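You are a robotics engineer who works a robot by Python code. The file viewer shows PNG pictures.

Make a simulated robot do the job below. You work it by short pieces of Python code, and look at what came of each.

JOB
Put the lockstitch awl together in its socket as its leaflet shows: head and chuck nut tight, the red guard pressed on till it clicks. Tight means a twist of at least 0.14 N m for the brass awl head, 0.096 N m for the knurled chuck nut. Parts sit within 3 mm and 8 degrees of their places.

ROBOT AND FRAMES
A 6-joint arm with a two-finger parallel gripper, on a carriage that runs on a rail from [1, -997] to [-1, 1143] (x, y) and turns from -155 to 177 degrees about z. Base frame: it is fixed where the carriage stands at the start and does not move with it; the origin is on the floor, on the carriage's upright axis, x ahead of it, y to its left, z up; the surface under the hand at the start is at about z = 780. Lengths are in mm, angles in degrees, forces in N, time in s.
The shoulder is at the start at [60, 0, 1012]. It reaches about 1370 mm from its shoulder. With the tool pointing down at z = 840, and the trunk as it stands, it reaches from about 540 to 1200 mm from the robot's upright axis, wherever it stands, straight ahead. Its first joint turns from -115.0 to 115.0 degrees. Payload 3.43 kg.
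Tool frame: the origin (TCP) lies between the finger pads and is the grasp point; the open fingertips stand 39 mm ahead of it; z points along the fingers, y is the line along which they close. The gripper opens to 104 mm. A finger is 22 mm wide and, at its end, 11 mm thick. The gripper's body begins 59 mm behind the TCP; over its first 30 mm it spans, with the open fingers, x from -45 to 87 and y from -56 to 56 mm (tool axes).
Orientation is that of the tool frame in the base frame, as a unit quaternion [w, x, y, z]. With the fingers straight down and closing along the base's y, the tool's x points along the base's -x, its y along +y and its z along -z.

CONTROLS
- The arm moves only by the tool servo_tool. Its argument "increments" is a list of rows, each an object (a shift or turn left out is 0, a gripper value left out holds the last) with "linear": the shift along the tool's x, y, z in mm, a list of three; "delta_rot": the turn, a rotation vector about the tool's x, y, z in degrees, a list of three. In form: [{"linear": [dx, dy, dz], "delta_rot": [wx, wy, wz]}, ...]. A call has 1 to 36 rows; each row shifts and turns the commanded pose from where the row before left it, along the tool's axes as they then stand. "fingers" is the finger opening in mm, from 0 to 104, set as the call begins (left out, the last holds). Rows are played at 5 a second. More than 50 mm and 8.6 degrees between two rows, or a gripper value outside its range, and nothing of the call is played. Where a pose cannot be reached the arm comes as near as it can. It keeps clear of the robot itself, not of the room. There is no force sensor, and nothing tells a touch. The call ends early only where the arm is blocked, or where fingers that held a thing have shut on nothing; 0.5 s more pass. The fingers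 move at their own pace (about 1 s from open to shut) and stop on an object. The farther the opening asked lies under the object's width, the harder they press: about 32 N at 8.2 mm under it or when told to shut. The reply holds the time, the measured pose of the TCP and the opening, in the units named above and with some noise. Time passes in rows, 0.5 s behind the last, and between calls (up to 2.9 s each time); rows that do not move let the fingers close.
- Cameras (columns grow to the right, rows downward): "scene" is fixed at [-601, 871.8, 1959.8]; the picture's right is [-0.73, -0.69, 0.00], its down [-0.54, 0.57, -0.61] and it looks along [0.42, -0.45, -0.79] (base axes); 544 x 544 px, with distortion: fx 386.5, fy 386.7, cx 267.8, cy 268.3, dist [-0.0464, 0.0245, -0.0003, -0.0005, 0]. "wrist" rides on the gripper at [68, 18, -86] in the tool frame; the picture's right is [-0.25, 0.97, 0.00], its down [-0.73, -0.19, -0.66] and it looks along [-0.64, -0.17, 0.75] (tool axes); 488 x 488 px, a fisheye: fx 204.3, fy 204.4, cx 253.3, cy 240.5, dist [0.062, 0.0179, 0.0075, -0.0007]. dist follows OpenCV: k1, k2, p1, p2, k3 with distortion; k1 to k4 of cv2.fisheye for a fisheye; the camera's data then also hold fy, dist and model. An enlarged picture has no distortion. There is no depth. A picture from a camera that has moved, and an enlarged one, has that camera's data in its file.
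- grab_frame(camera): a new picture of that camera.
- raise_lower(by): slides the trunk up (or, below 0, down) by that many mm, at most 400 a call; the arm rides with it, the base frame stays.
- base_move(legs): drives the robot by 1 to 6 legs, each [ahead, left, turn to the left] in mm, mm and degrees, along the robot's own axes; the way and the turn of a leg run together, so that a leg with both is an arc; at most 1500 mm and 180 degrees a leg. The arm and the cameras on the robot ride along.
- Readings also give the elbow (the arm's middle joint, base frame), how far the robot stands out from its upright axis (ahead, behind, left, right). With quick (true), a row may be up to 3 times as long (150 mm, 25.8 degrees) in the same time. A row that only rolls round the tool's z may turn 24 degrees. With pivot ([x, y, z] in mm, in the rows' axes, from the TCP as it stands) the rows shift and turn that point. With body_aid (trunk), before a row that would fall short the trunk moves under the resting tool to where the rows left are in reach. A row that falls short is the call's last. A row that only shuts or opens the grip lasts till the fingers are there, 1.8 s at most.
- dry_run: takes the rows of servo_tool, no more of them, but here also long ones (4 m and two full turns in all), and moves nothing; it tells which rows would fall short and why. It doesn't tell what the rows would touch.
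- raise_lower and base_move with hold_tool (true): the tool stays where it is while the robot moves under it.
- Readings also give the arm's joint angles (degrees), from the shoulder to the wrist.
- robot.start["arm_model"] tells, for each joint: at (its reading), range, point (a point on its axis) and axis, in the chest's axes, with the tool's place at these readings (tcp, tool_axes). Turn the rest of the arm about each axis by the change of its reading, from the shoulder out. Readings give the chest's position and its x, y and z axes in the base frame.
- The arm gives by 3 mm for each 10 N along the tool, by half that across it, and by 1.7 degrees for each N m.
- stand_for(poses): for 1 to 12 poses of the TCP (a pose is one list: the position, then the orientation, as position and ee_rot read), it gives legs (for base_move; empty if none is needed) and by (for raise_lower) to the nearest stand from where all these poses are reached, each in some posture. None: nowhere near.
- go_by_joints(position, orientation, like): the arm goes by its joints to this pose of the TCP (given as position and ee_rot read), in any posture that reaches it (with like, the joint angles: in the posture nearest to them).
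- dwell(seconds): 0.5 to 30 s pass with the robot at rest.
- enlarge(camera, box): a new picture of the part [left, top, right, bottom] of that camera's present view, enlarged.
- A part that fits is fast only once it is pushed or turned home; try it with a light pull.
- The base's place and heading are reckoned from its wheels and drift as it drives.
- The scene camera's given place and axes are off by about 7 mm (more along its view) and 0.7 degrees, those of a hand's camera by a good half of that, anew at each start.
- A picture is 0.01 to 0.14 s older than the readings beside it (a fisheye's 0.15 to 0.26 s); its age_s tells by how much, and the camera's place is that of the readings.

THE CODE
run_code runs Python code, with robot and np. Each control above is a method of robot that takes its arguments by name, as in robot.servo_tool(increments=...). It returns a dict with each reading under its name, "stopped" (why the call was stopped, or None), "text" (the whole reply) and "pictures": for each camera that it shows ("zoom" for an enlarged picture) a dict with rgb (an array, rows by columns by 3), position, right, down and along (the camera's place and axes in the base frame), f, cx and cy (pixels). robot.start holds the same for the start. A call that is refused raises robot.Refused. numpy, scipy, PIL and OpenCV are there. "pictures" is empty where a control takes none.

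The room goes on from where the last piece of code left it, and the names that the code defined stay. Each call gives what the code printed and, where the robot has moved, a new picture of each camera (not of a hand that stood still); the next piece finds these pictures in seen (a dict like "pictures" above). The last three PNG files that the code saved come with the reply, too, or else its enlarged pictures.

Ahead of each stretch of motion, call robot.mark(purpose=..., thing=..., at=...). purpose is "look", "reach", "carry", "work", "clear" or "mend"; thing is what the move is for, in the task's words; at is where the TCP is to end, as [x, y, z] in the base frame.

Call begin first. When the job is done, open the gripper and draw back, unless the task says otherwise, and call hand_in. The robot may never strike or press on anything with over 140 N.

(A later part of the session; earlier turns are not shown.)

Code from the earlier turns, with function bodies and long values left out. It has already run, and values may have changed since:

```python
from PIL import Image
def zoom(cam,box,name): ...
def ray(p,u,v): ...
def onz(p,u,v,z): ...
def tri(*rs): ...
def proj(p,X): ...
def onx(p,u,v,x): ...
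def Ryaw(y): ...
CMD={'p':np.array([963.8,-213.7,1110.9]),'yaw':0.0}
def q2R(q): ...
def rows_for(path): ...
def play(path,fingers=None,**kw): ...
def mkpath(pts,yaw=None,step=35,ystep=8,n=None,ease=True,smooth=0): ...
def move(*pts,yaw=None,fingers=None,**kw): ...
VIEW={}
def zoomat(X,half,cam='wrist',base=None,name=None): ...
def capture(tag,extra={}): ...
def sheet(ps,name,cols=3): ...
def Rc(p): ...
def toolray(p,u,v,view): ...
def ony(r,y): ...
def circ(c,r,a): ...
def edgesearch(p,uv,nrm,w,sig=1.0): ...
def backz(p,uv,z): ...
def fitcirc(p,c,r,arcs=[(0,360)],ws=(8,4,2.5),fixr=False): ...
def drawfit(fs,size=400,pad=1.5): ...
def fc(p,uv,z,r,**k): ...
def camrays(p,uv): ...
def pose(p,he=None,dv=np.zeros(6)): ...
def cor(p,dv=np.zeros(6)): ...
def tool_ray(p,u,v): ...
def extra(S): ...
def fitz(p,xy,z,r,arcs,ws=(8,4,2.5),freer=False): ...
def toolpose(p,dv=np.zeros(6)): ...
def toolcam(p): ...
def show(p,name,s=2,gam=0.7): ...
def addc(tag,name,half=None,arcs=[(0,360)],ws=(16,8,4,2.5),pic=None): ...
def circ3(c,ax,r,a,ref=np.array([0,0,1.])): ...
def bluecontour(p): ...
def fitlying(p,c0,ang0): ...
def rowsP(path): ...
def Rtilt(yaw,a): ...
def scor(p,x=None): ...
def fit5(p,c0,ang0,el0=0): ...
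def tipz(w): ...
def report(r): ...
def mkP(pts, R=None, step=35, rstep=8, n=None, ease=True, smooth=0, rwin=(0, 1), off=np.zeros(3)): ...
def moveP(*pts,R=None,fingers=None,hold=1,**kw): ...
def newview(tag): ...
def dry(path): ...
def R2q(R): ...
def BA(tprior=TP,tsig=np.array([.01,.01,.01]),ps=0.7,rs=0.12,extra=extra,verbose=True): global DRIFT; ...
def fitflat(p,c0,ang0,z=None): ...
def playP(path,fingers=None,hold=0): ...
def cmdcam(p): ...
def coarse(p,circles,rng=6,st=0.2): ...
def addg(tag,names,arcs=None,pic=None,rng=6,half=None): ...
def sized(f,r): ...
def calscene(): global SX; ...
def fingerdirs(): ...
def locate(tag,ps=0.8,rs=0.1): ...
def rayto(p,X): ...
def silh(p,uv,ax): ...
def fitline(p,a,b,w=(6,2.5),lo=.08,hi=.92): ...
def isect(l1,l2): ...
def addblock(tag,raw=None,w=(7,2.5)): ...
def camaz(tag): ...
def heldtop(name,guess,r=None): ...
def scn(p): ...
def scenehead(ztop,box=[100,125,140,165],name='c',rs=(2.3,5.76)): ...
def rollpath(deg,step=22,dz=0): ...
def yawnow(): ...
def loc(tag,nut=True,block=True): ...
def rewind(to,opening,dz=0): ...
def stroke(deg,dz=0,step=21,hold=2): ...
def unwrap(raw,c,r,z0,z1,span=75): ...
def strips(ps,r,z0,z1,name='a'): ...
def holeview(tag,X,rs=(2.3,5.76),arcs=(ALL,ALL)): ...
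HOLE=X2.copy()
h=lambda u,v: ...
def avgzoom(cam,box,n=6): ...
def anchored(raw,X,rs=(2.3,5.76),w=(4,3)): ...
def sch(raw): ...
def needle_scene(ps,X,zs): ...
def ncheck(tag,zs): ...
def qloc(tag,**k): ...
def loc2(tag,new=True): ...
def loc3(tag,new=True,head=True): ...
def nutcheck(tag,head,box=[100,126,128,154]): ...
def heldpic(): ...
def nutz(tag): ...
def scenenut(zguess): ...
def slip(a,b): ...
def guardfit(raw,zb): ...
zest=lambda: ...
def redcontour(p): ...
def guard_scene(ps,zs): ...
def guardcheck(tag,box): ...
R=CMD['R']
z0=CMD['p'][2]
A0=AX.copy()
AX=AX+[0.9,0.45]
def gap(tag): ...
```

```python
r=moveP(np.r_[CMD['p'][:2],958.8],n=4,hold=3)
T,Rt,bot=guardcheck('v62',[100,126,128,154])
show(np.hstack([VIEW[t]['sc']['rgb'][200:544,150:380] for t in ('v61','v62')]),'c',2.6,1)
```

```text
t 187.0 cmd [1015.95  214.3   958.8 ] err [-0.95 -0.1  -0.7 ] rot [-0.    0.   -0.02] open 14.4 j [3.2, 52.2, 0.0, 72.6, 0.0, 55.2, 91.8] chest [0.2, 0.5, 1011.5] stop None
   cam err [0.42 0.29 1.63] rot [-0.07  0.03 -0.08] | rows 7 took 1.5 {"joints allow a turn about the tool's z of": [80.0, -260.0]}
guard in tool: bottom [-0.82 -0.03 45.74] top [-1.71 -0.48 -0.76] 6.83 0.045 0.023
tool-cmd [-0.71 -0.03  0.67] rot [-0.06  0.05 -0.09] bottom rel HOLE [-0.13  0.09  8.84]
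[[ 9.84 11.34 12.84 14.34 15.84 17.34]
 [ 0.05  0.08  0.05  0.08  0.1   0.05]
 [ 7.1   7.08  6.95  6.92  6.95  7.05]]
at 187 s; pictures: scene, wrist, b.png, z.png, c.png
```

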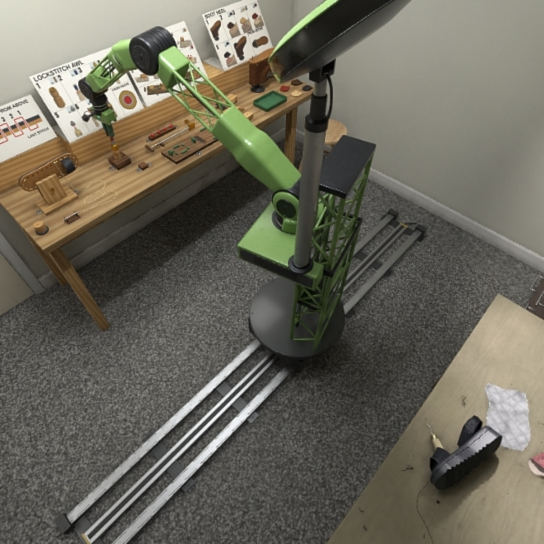

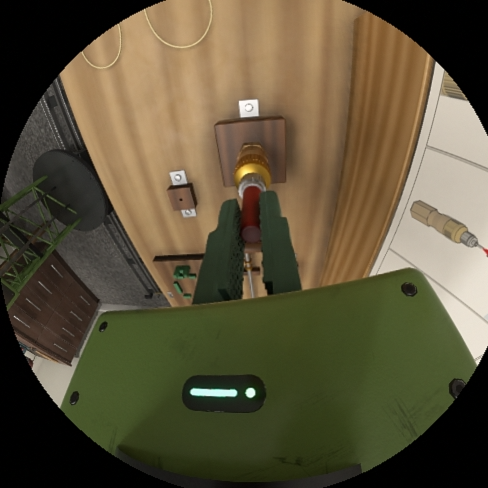

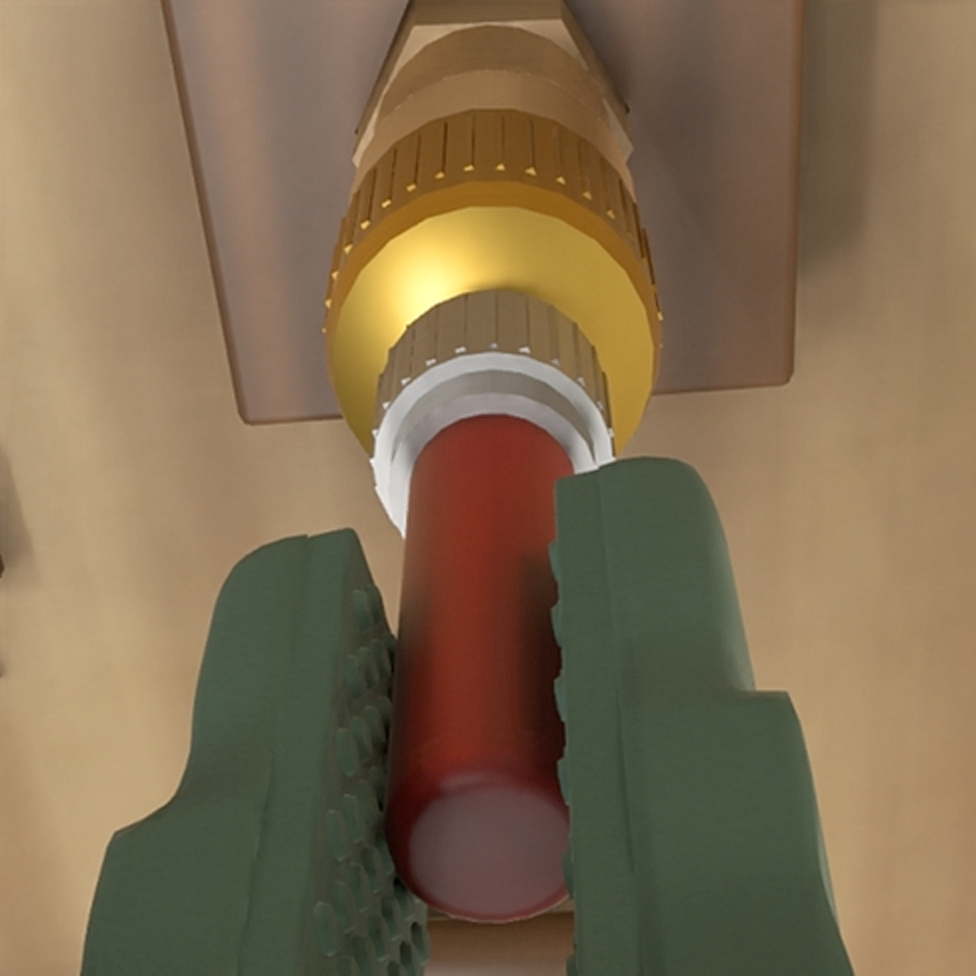

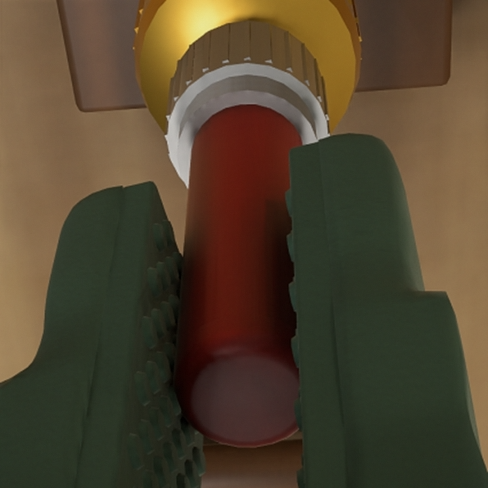

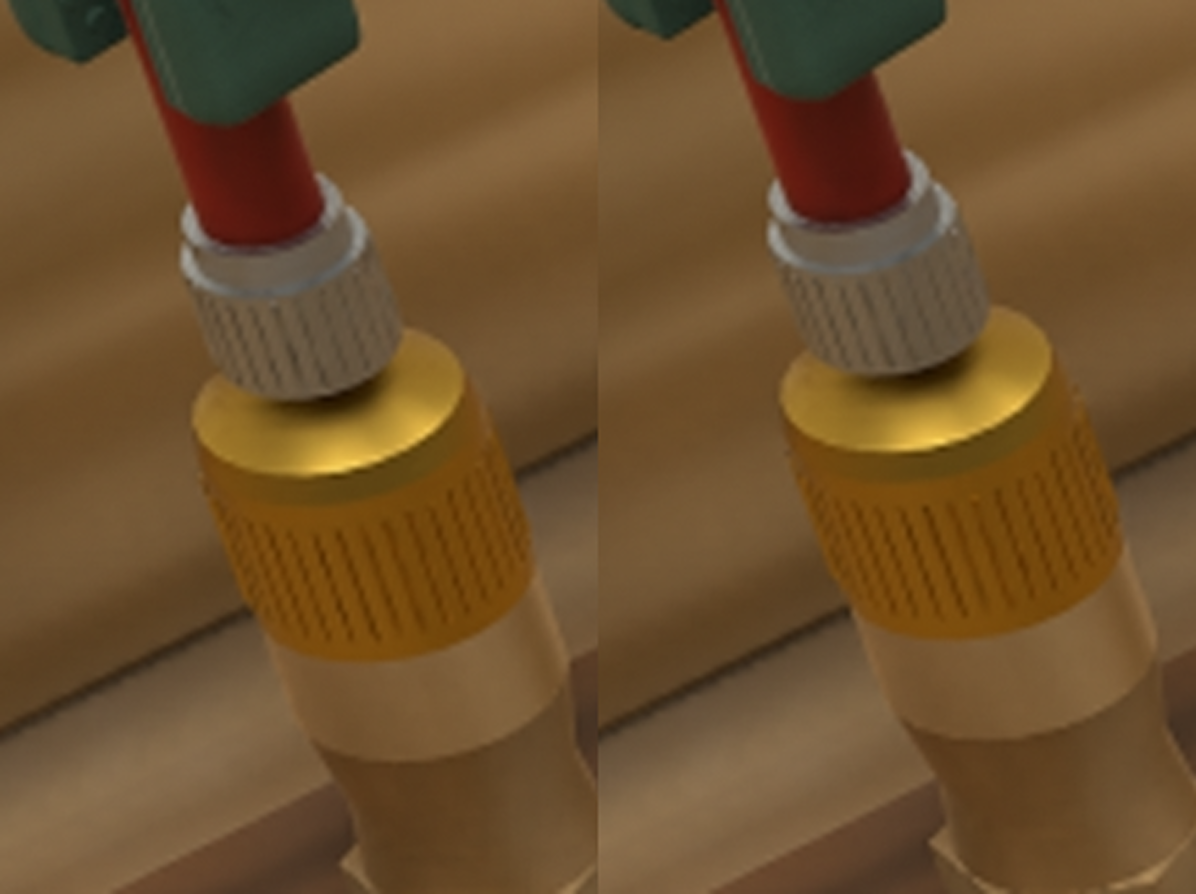

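```python
r=moveP(np.r_[CMD['p'][:2],954.3],n=3,hold=0)
robot.mark(purpose='clear',thing='red guard',at=[950.,214.,1080.])
P=CMD['p'].copy()
path=[(P,CMD['R'])]*2+mkP((P+[0,0,95],[950,214,1080]),smooth=2,step=24)
r=playP(path,fingers=70,hold=2)
fin=avgzoom('scene',[94,126,138,170],4); show(fin,'a',1.6,1)
VIEW['fin']={'sc':avgzoom('scene',[100,126,128,154],4)}; gap('fin')
w=zoom('scene',[0,90,170,260],'b')
show(np.hstack([np.array(Image.open('left.png'))[...,:3],w['rgb']]),'b',1.3,1)
wz=zoomat(HOLE,40,name='c')
```

```text
t 187.8 cmd [1015.95  214.3   954.3 ] err [-0.55  0.6   2.5 ] rot [-0.09  0.07 -0.18] open 14.4 j [3.1, 52.3, 0.0, 72.6, -0.1, 55.1, 91.9] chest [0.1, 0.5, 1011.5] stop None
   cam err [-0.45 -0.21  2.74] rot [-0.07  0.11 -0.11] | rows 3 took 0.8 {"joints allow a turn about the tool's z of": [80.0, -260.0]}
t 191.2 cmd [ 950.  214. 1080.] err [0.  2.3 1.7] rot [-0.09  0.07 -0.02] open 69.7 j [2.2, 42.0, 0.0, 79.0, -0.1, 59.1, 92.8] chest [0.1, 0.5, 1011.5] stop None
   cam err [1.13 0.74 2.04] rot [-0.23  0.15 -0.05] | rows 13 took 3.4 {"joints allow a turn about the tool's z of": [80.0, -260.0]}
nut shift [0.07 0.01 0.  ] guard gap 0.03
at 191 s; pictures: scene, wrist, a.png, b.png, c.png
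```

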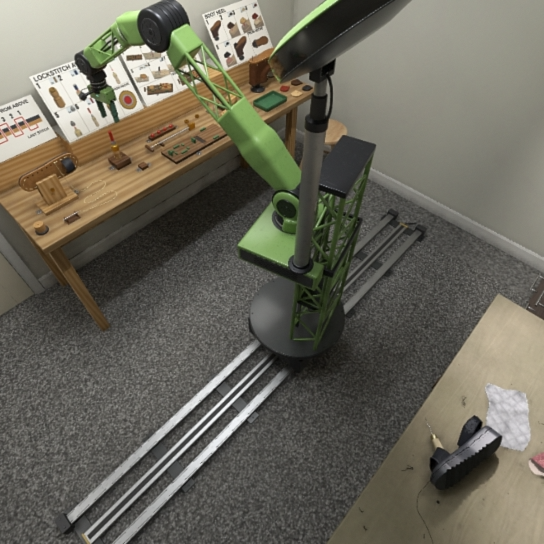

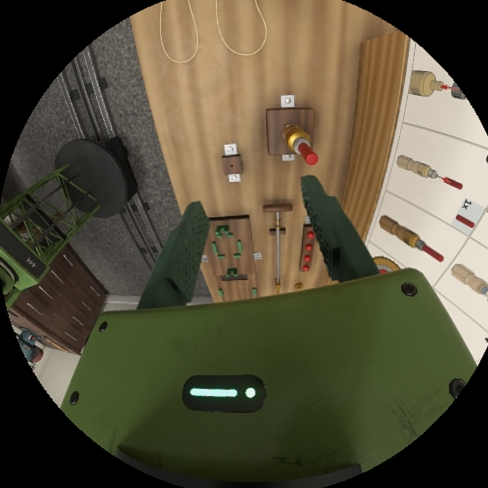

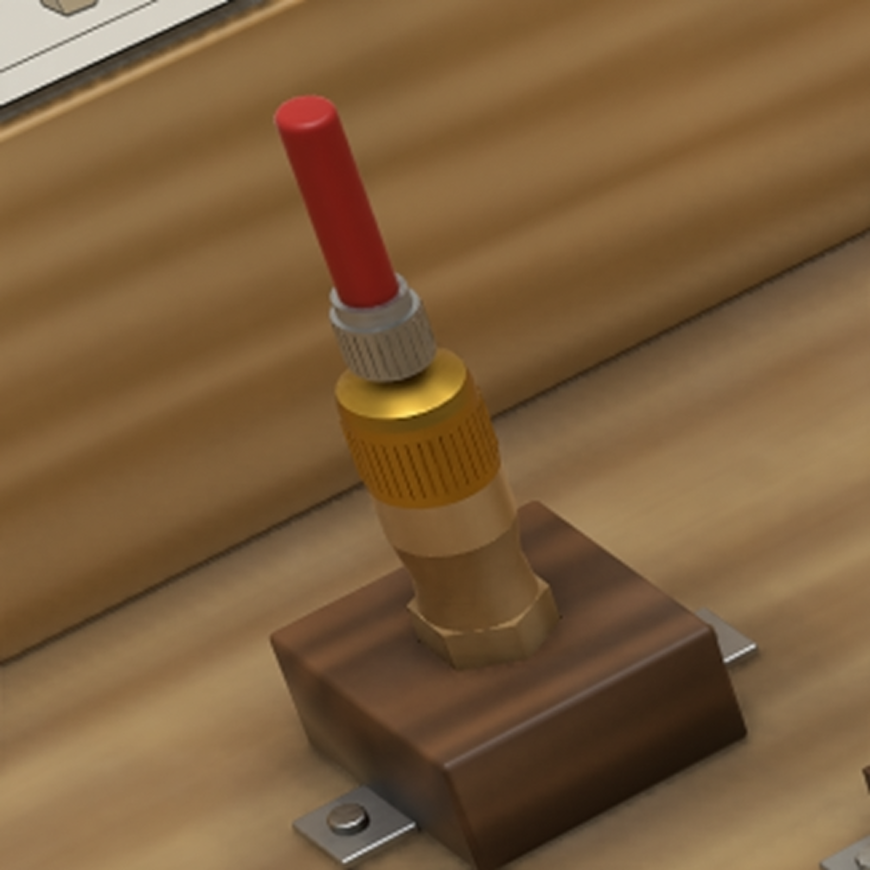

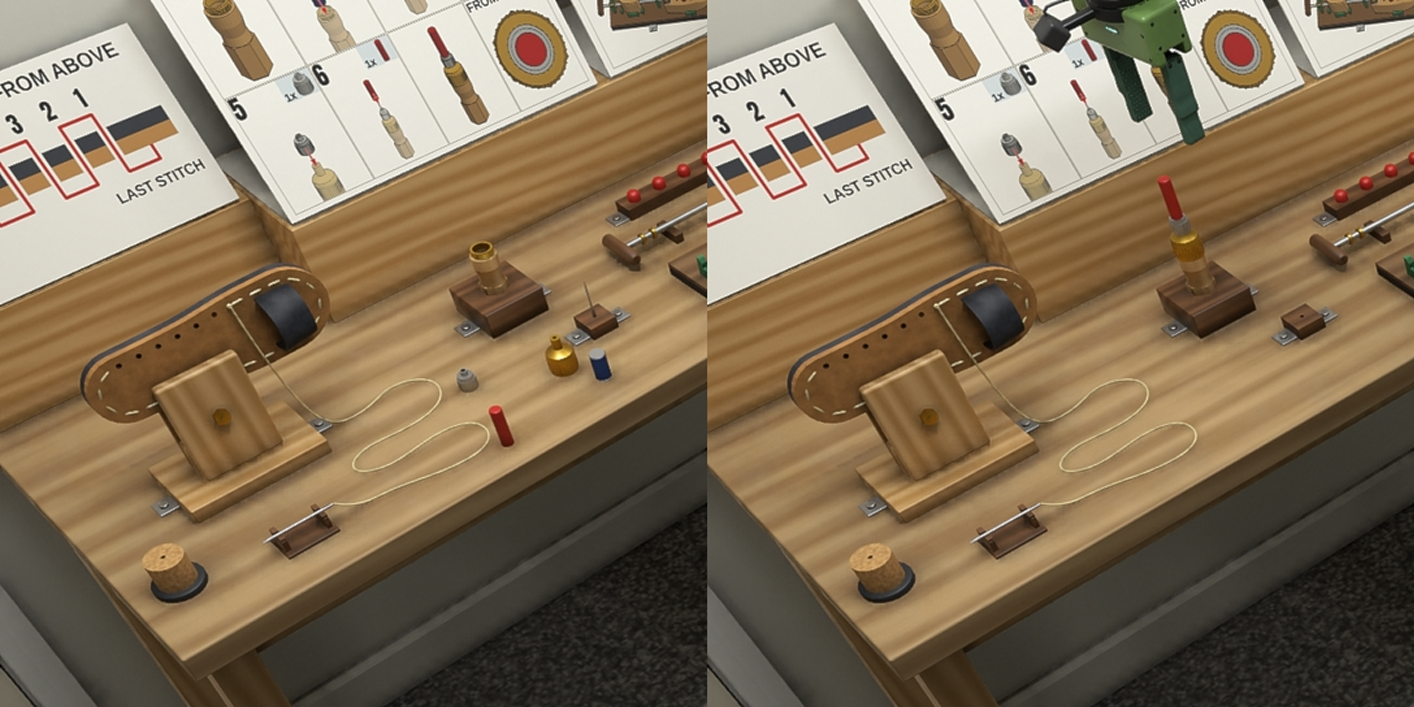

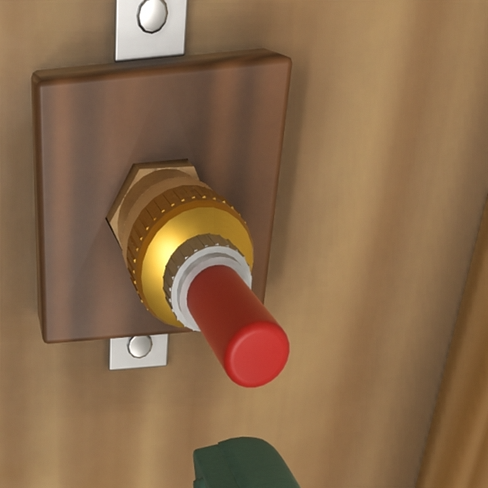

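Request:
hand_in()

```text
Handed in.
```

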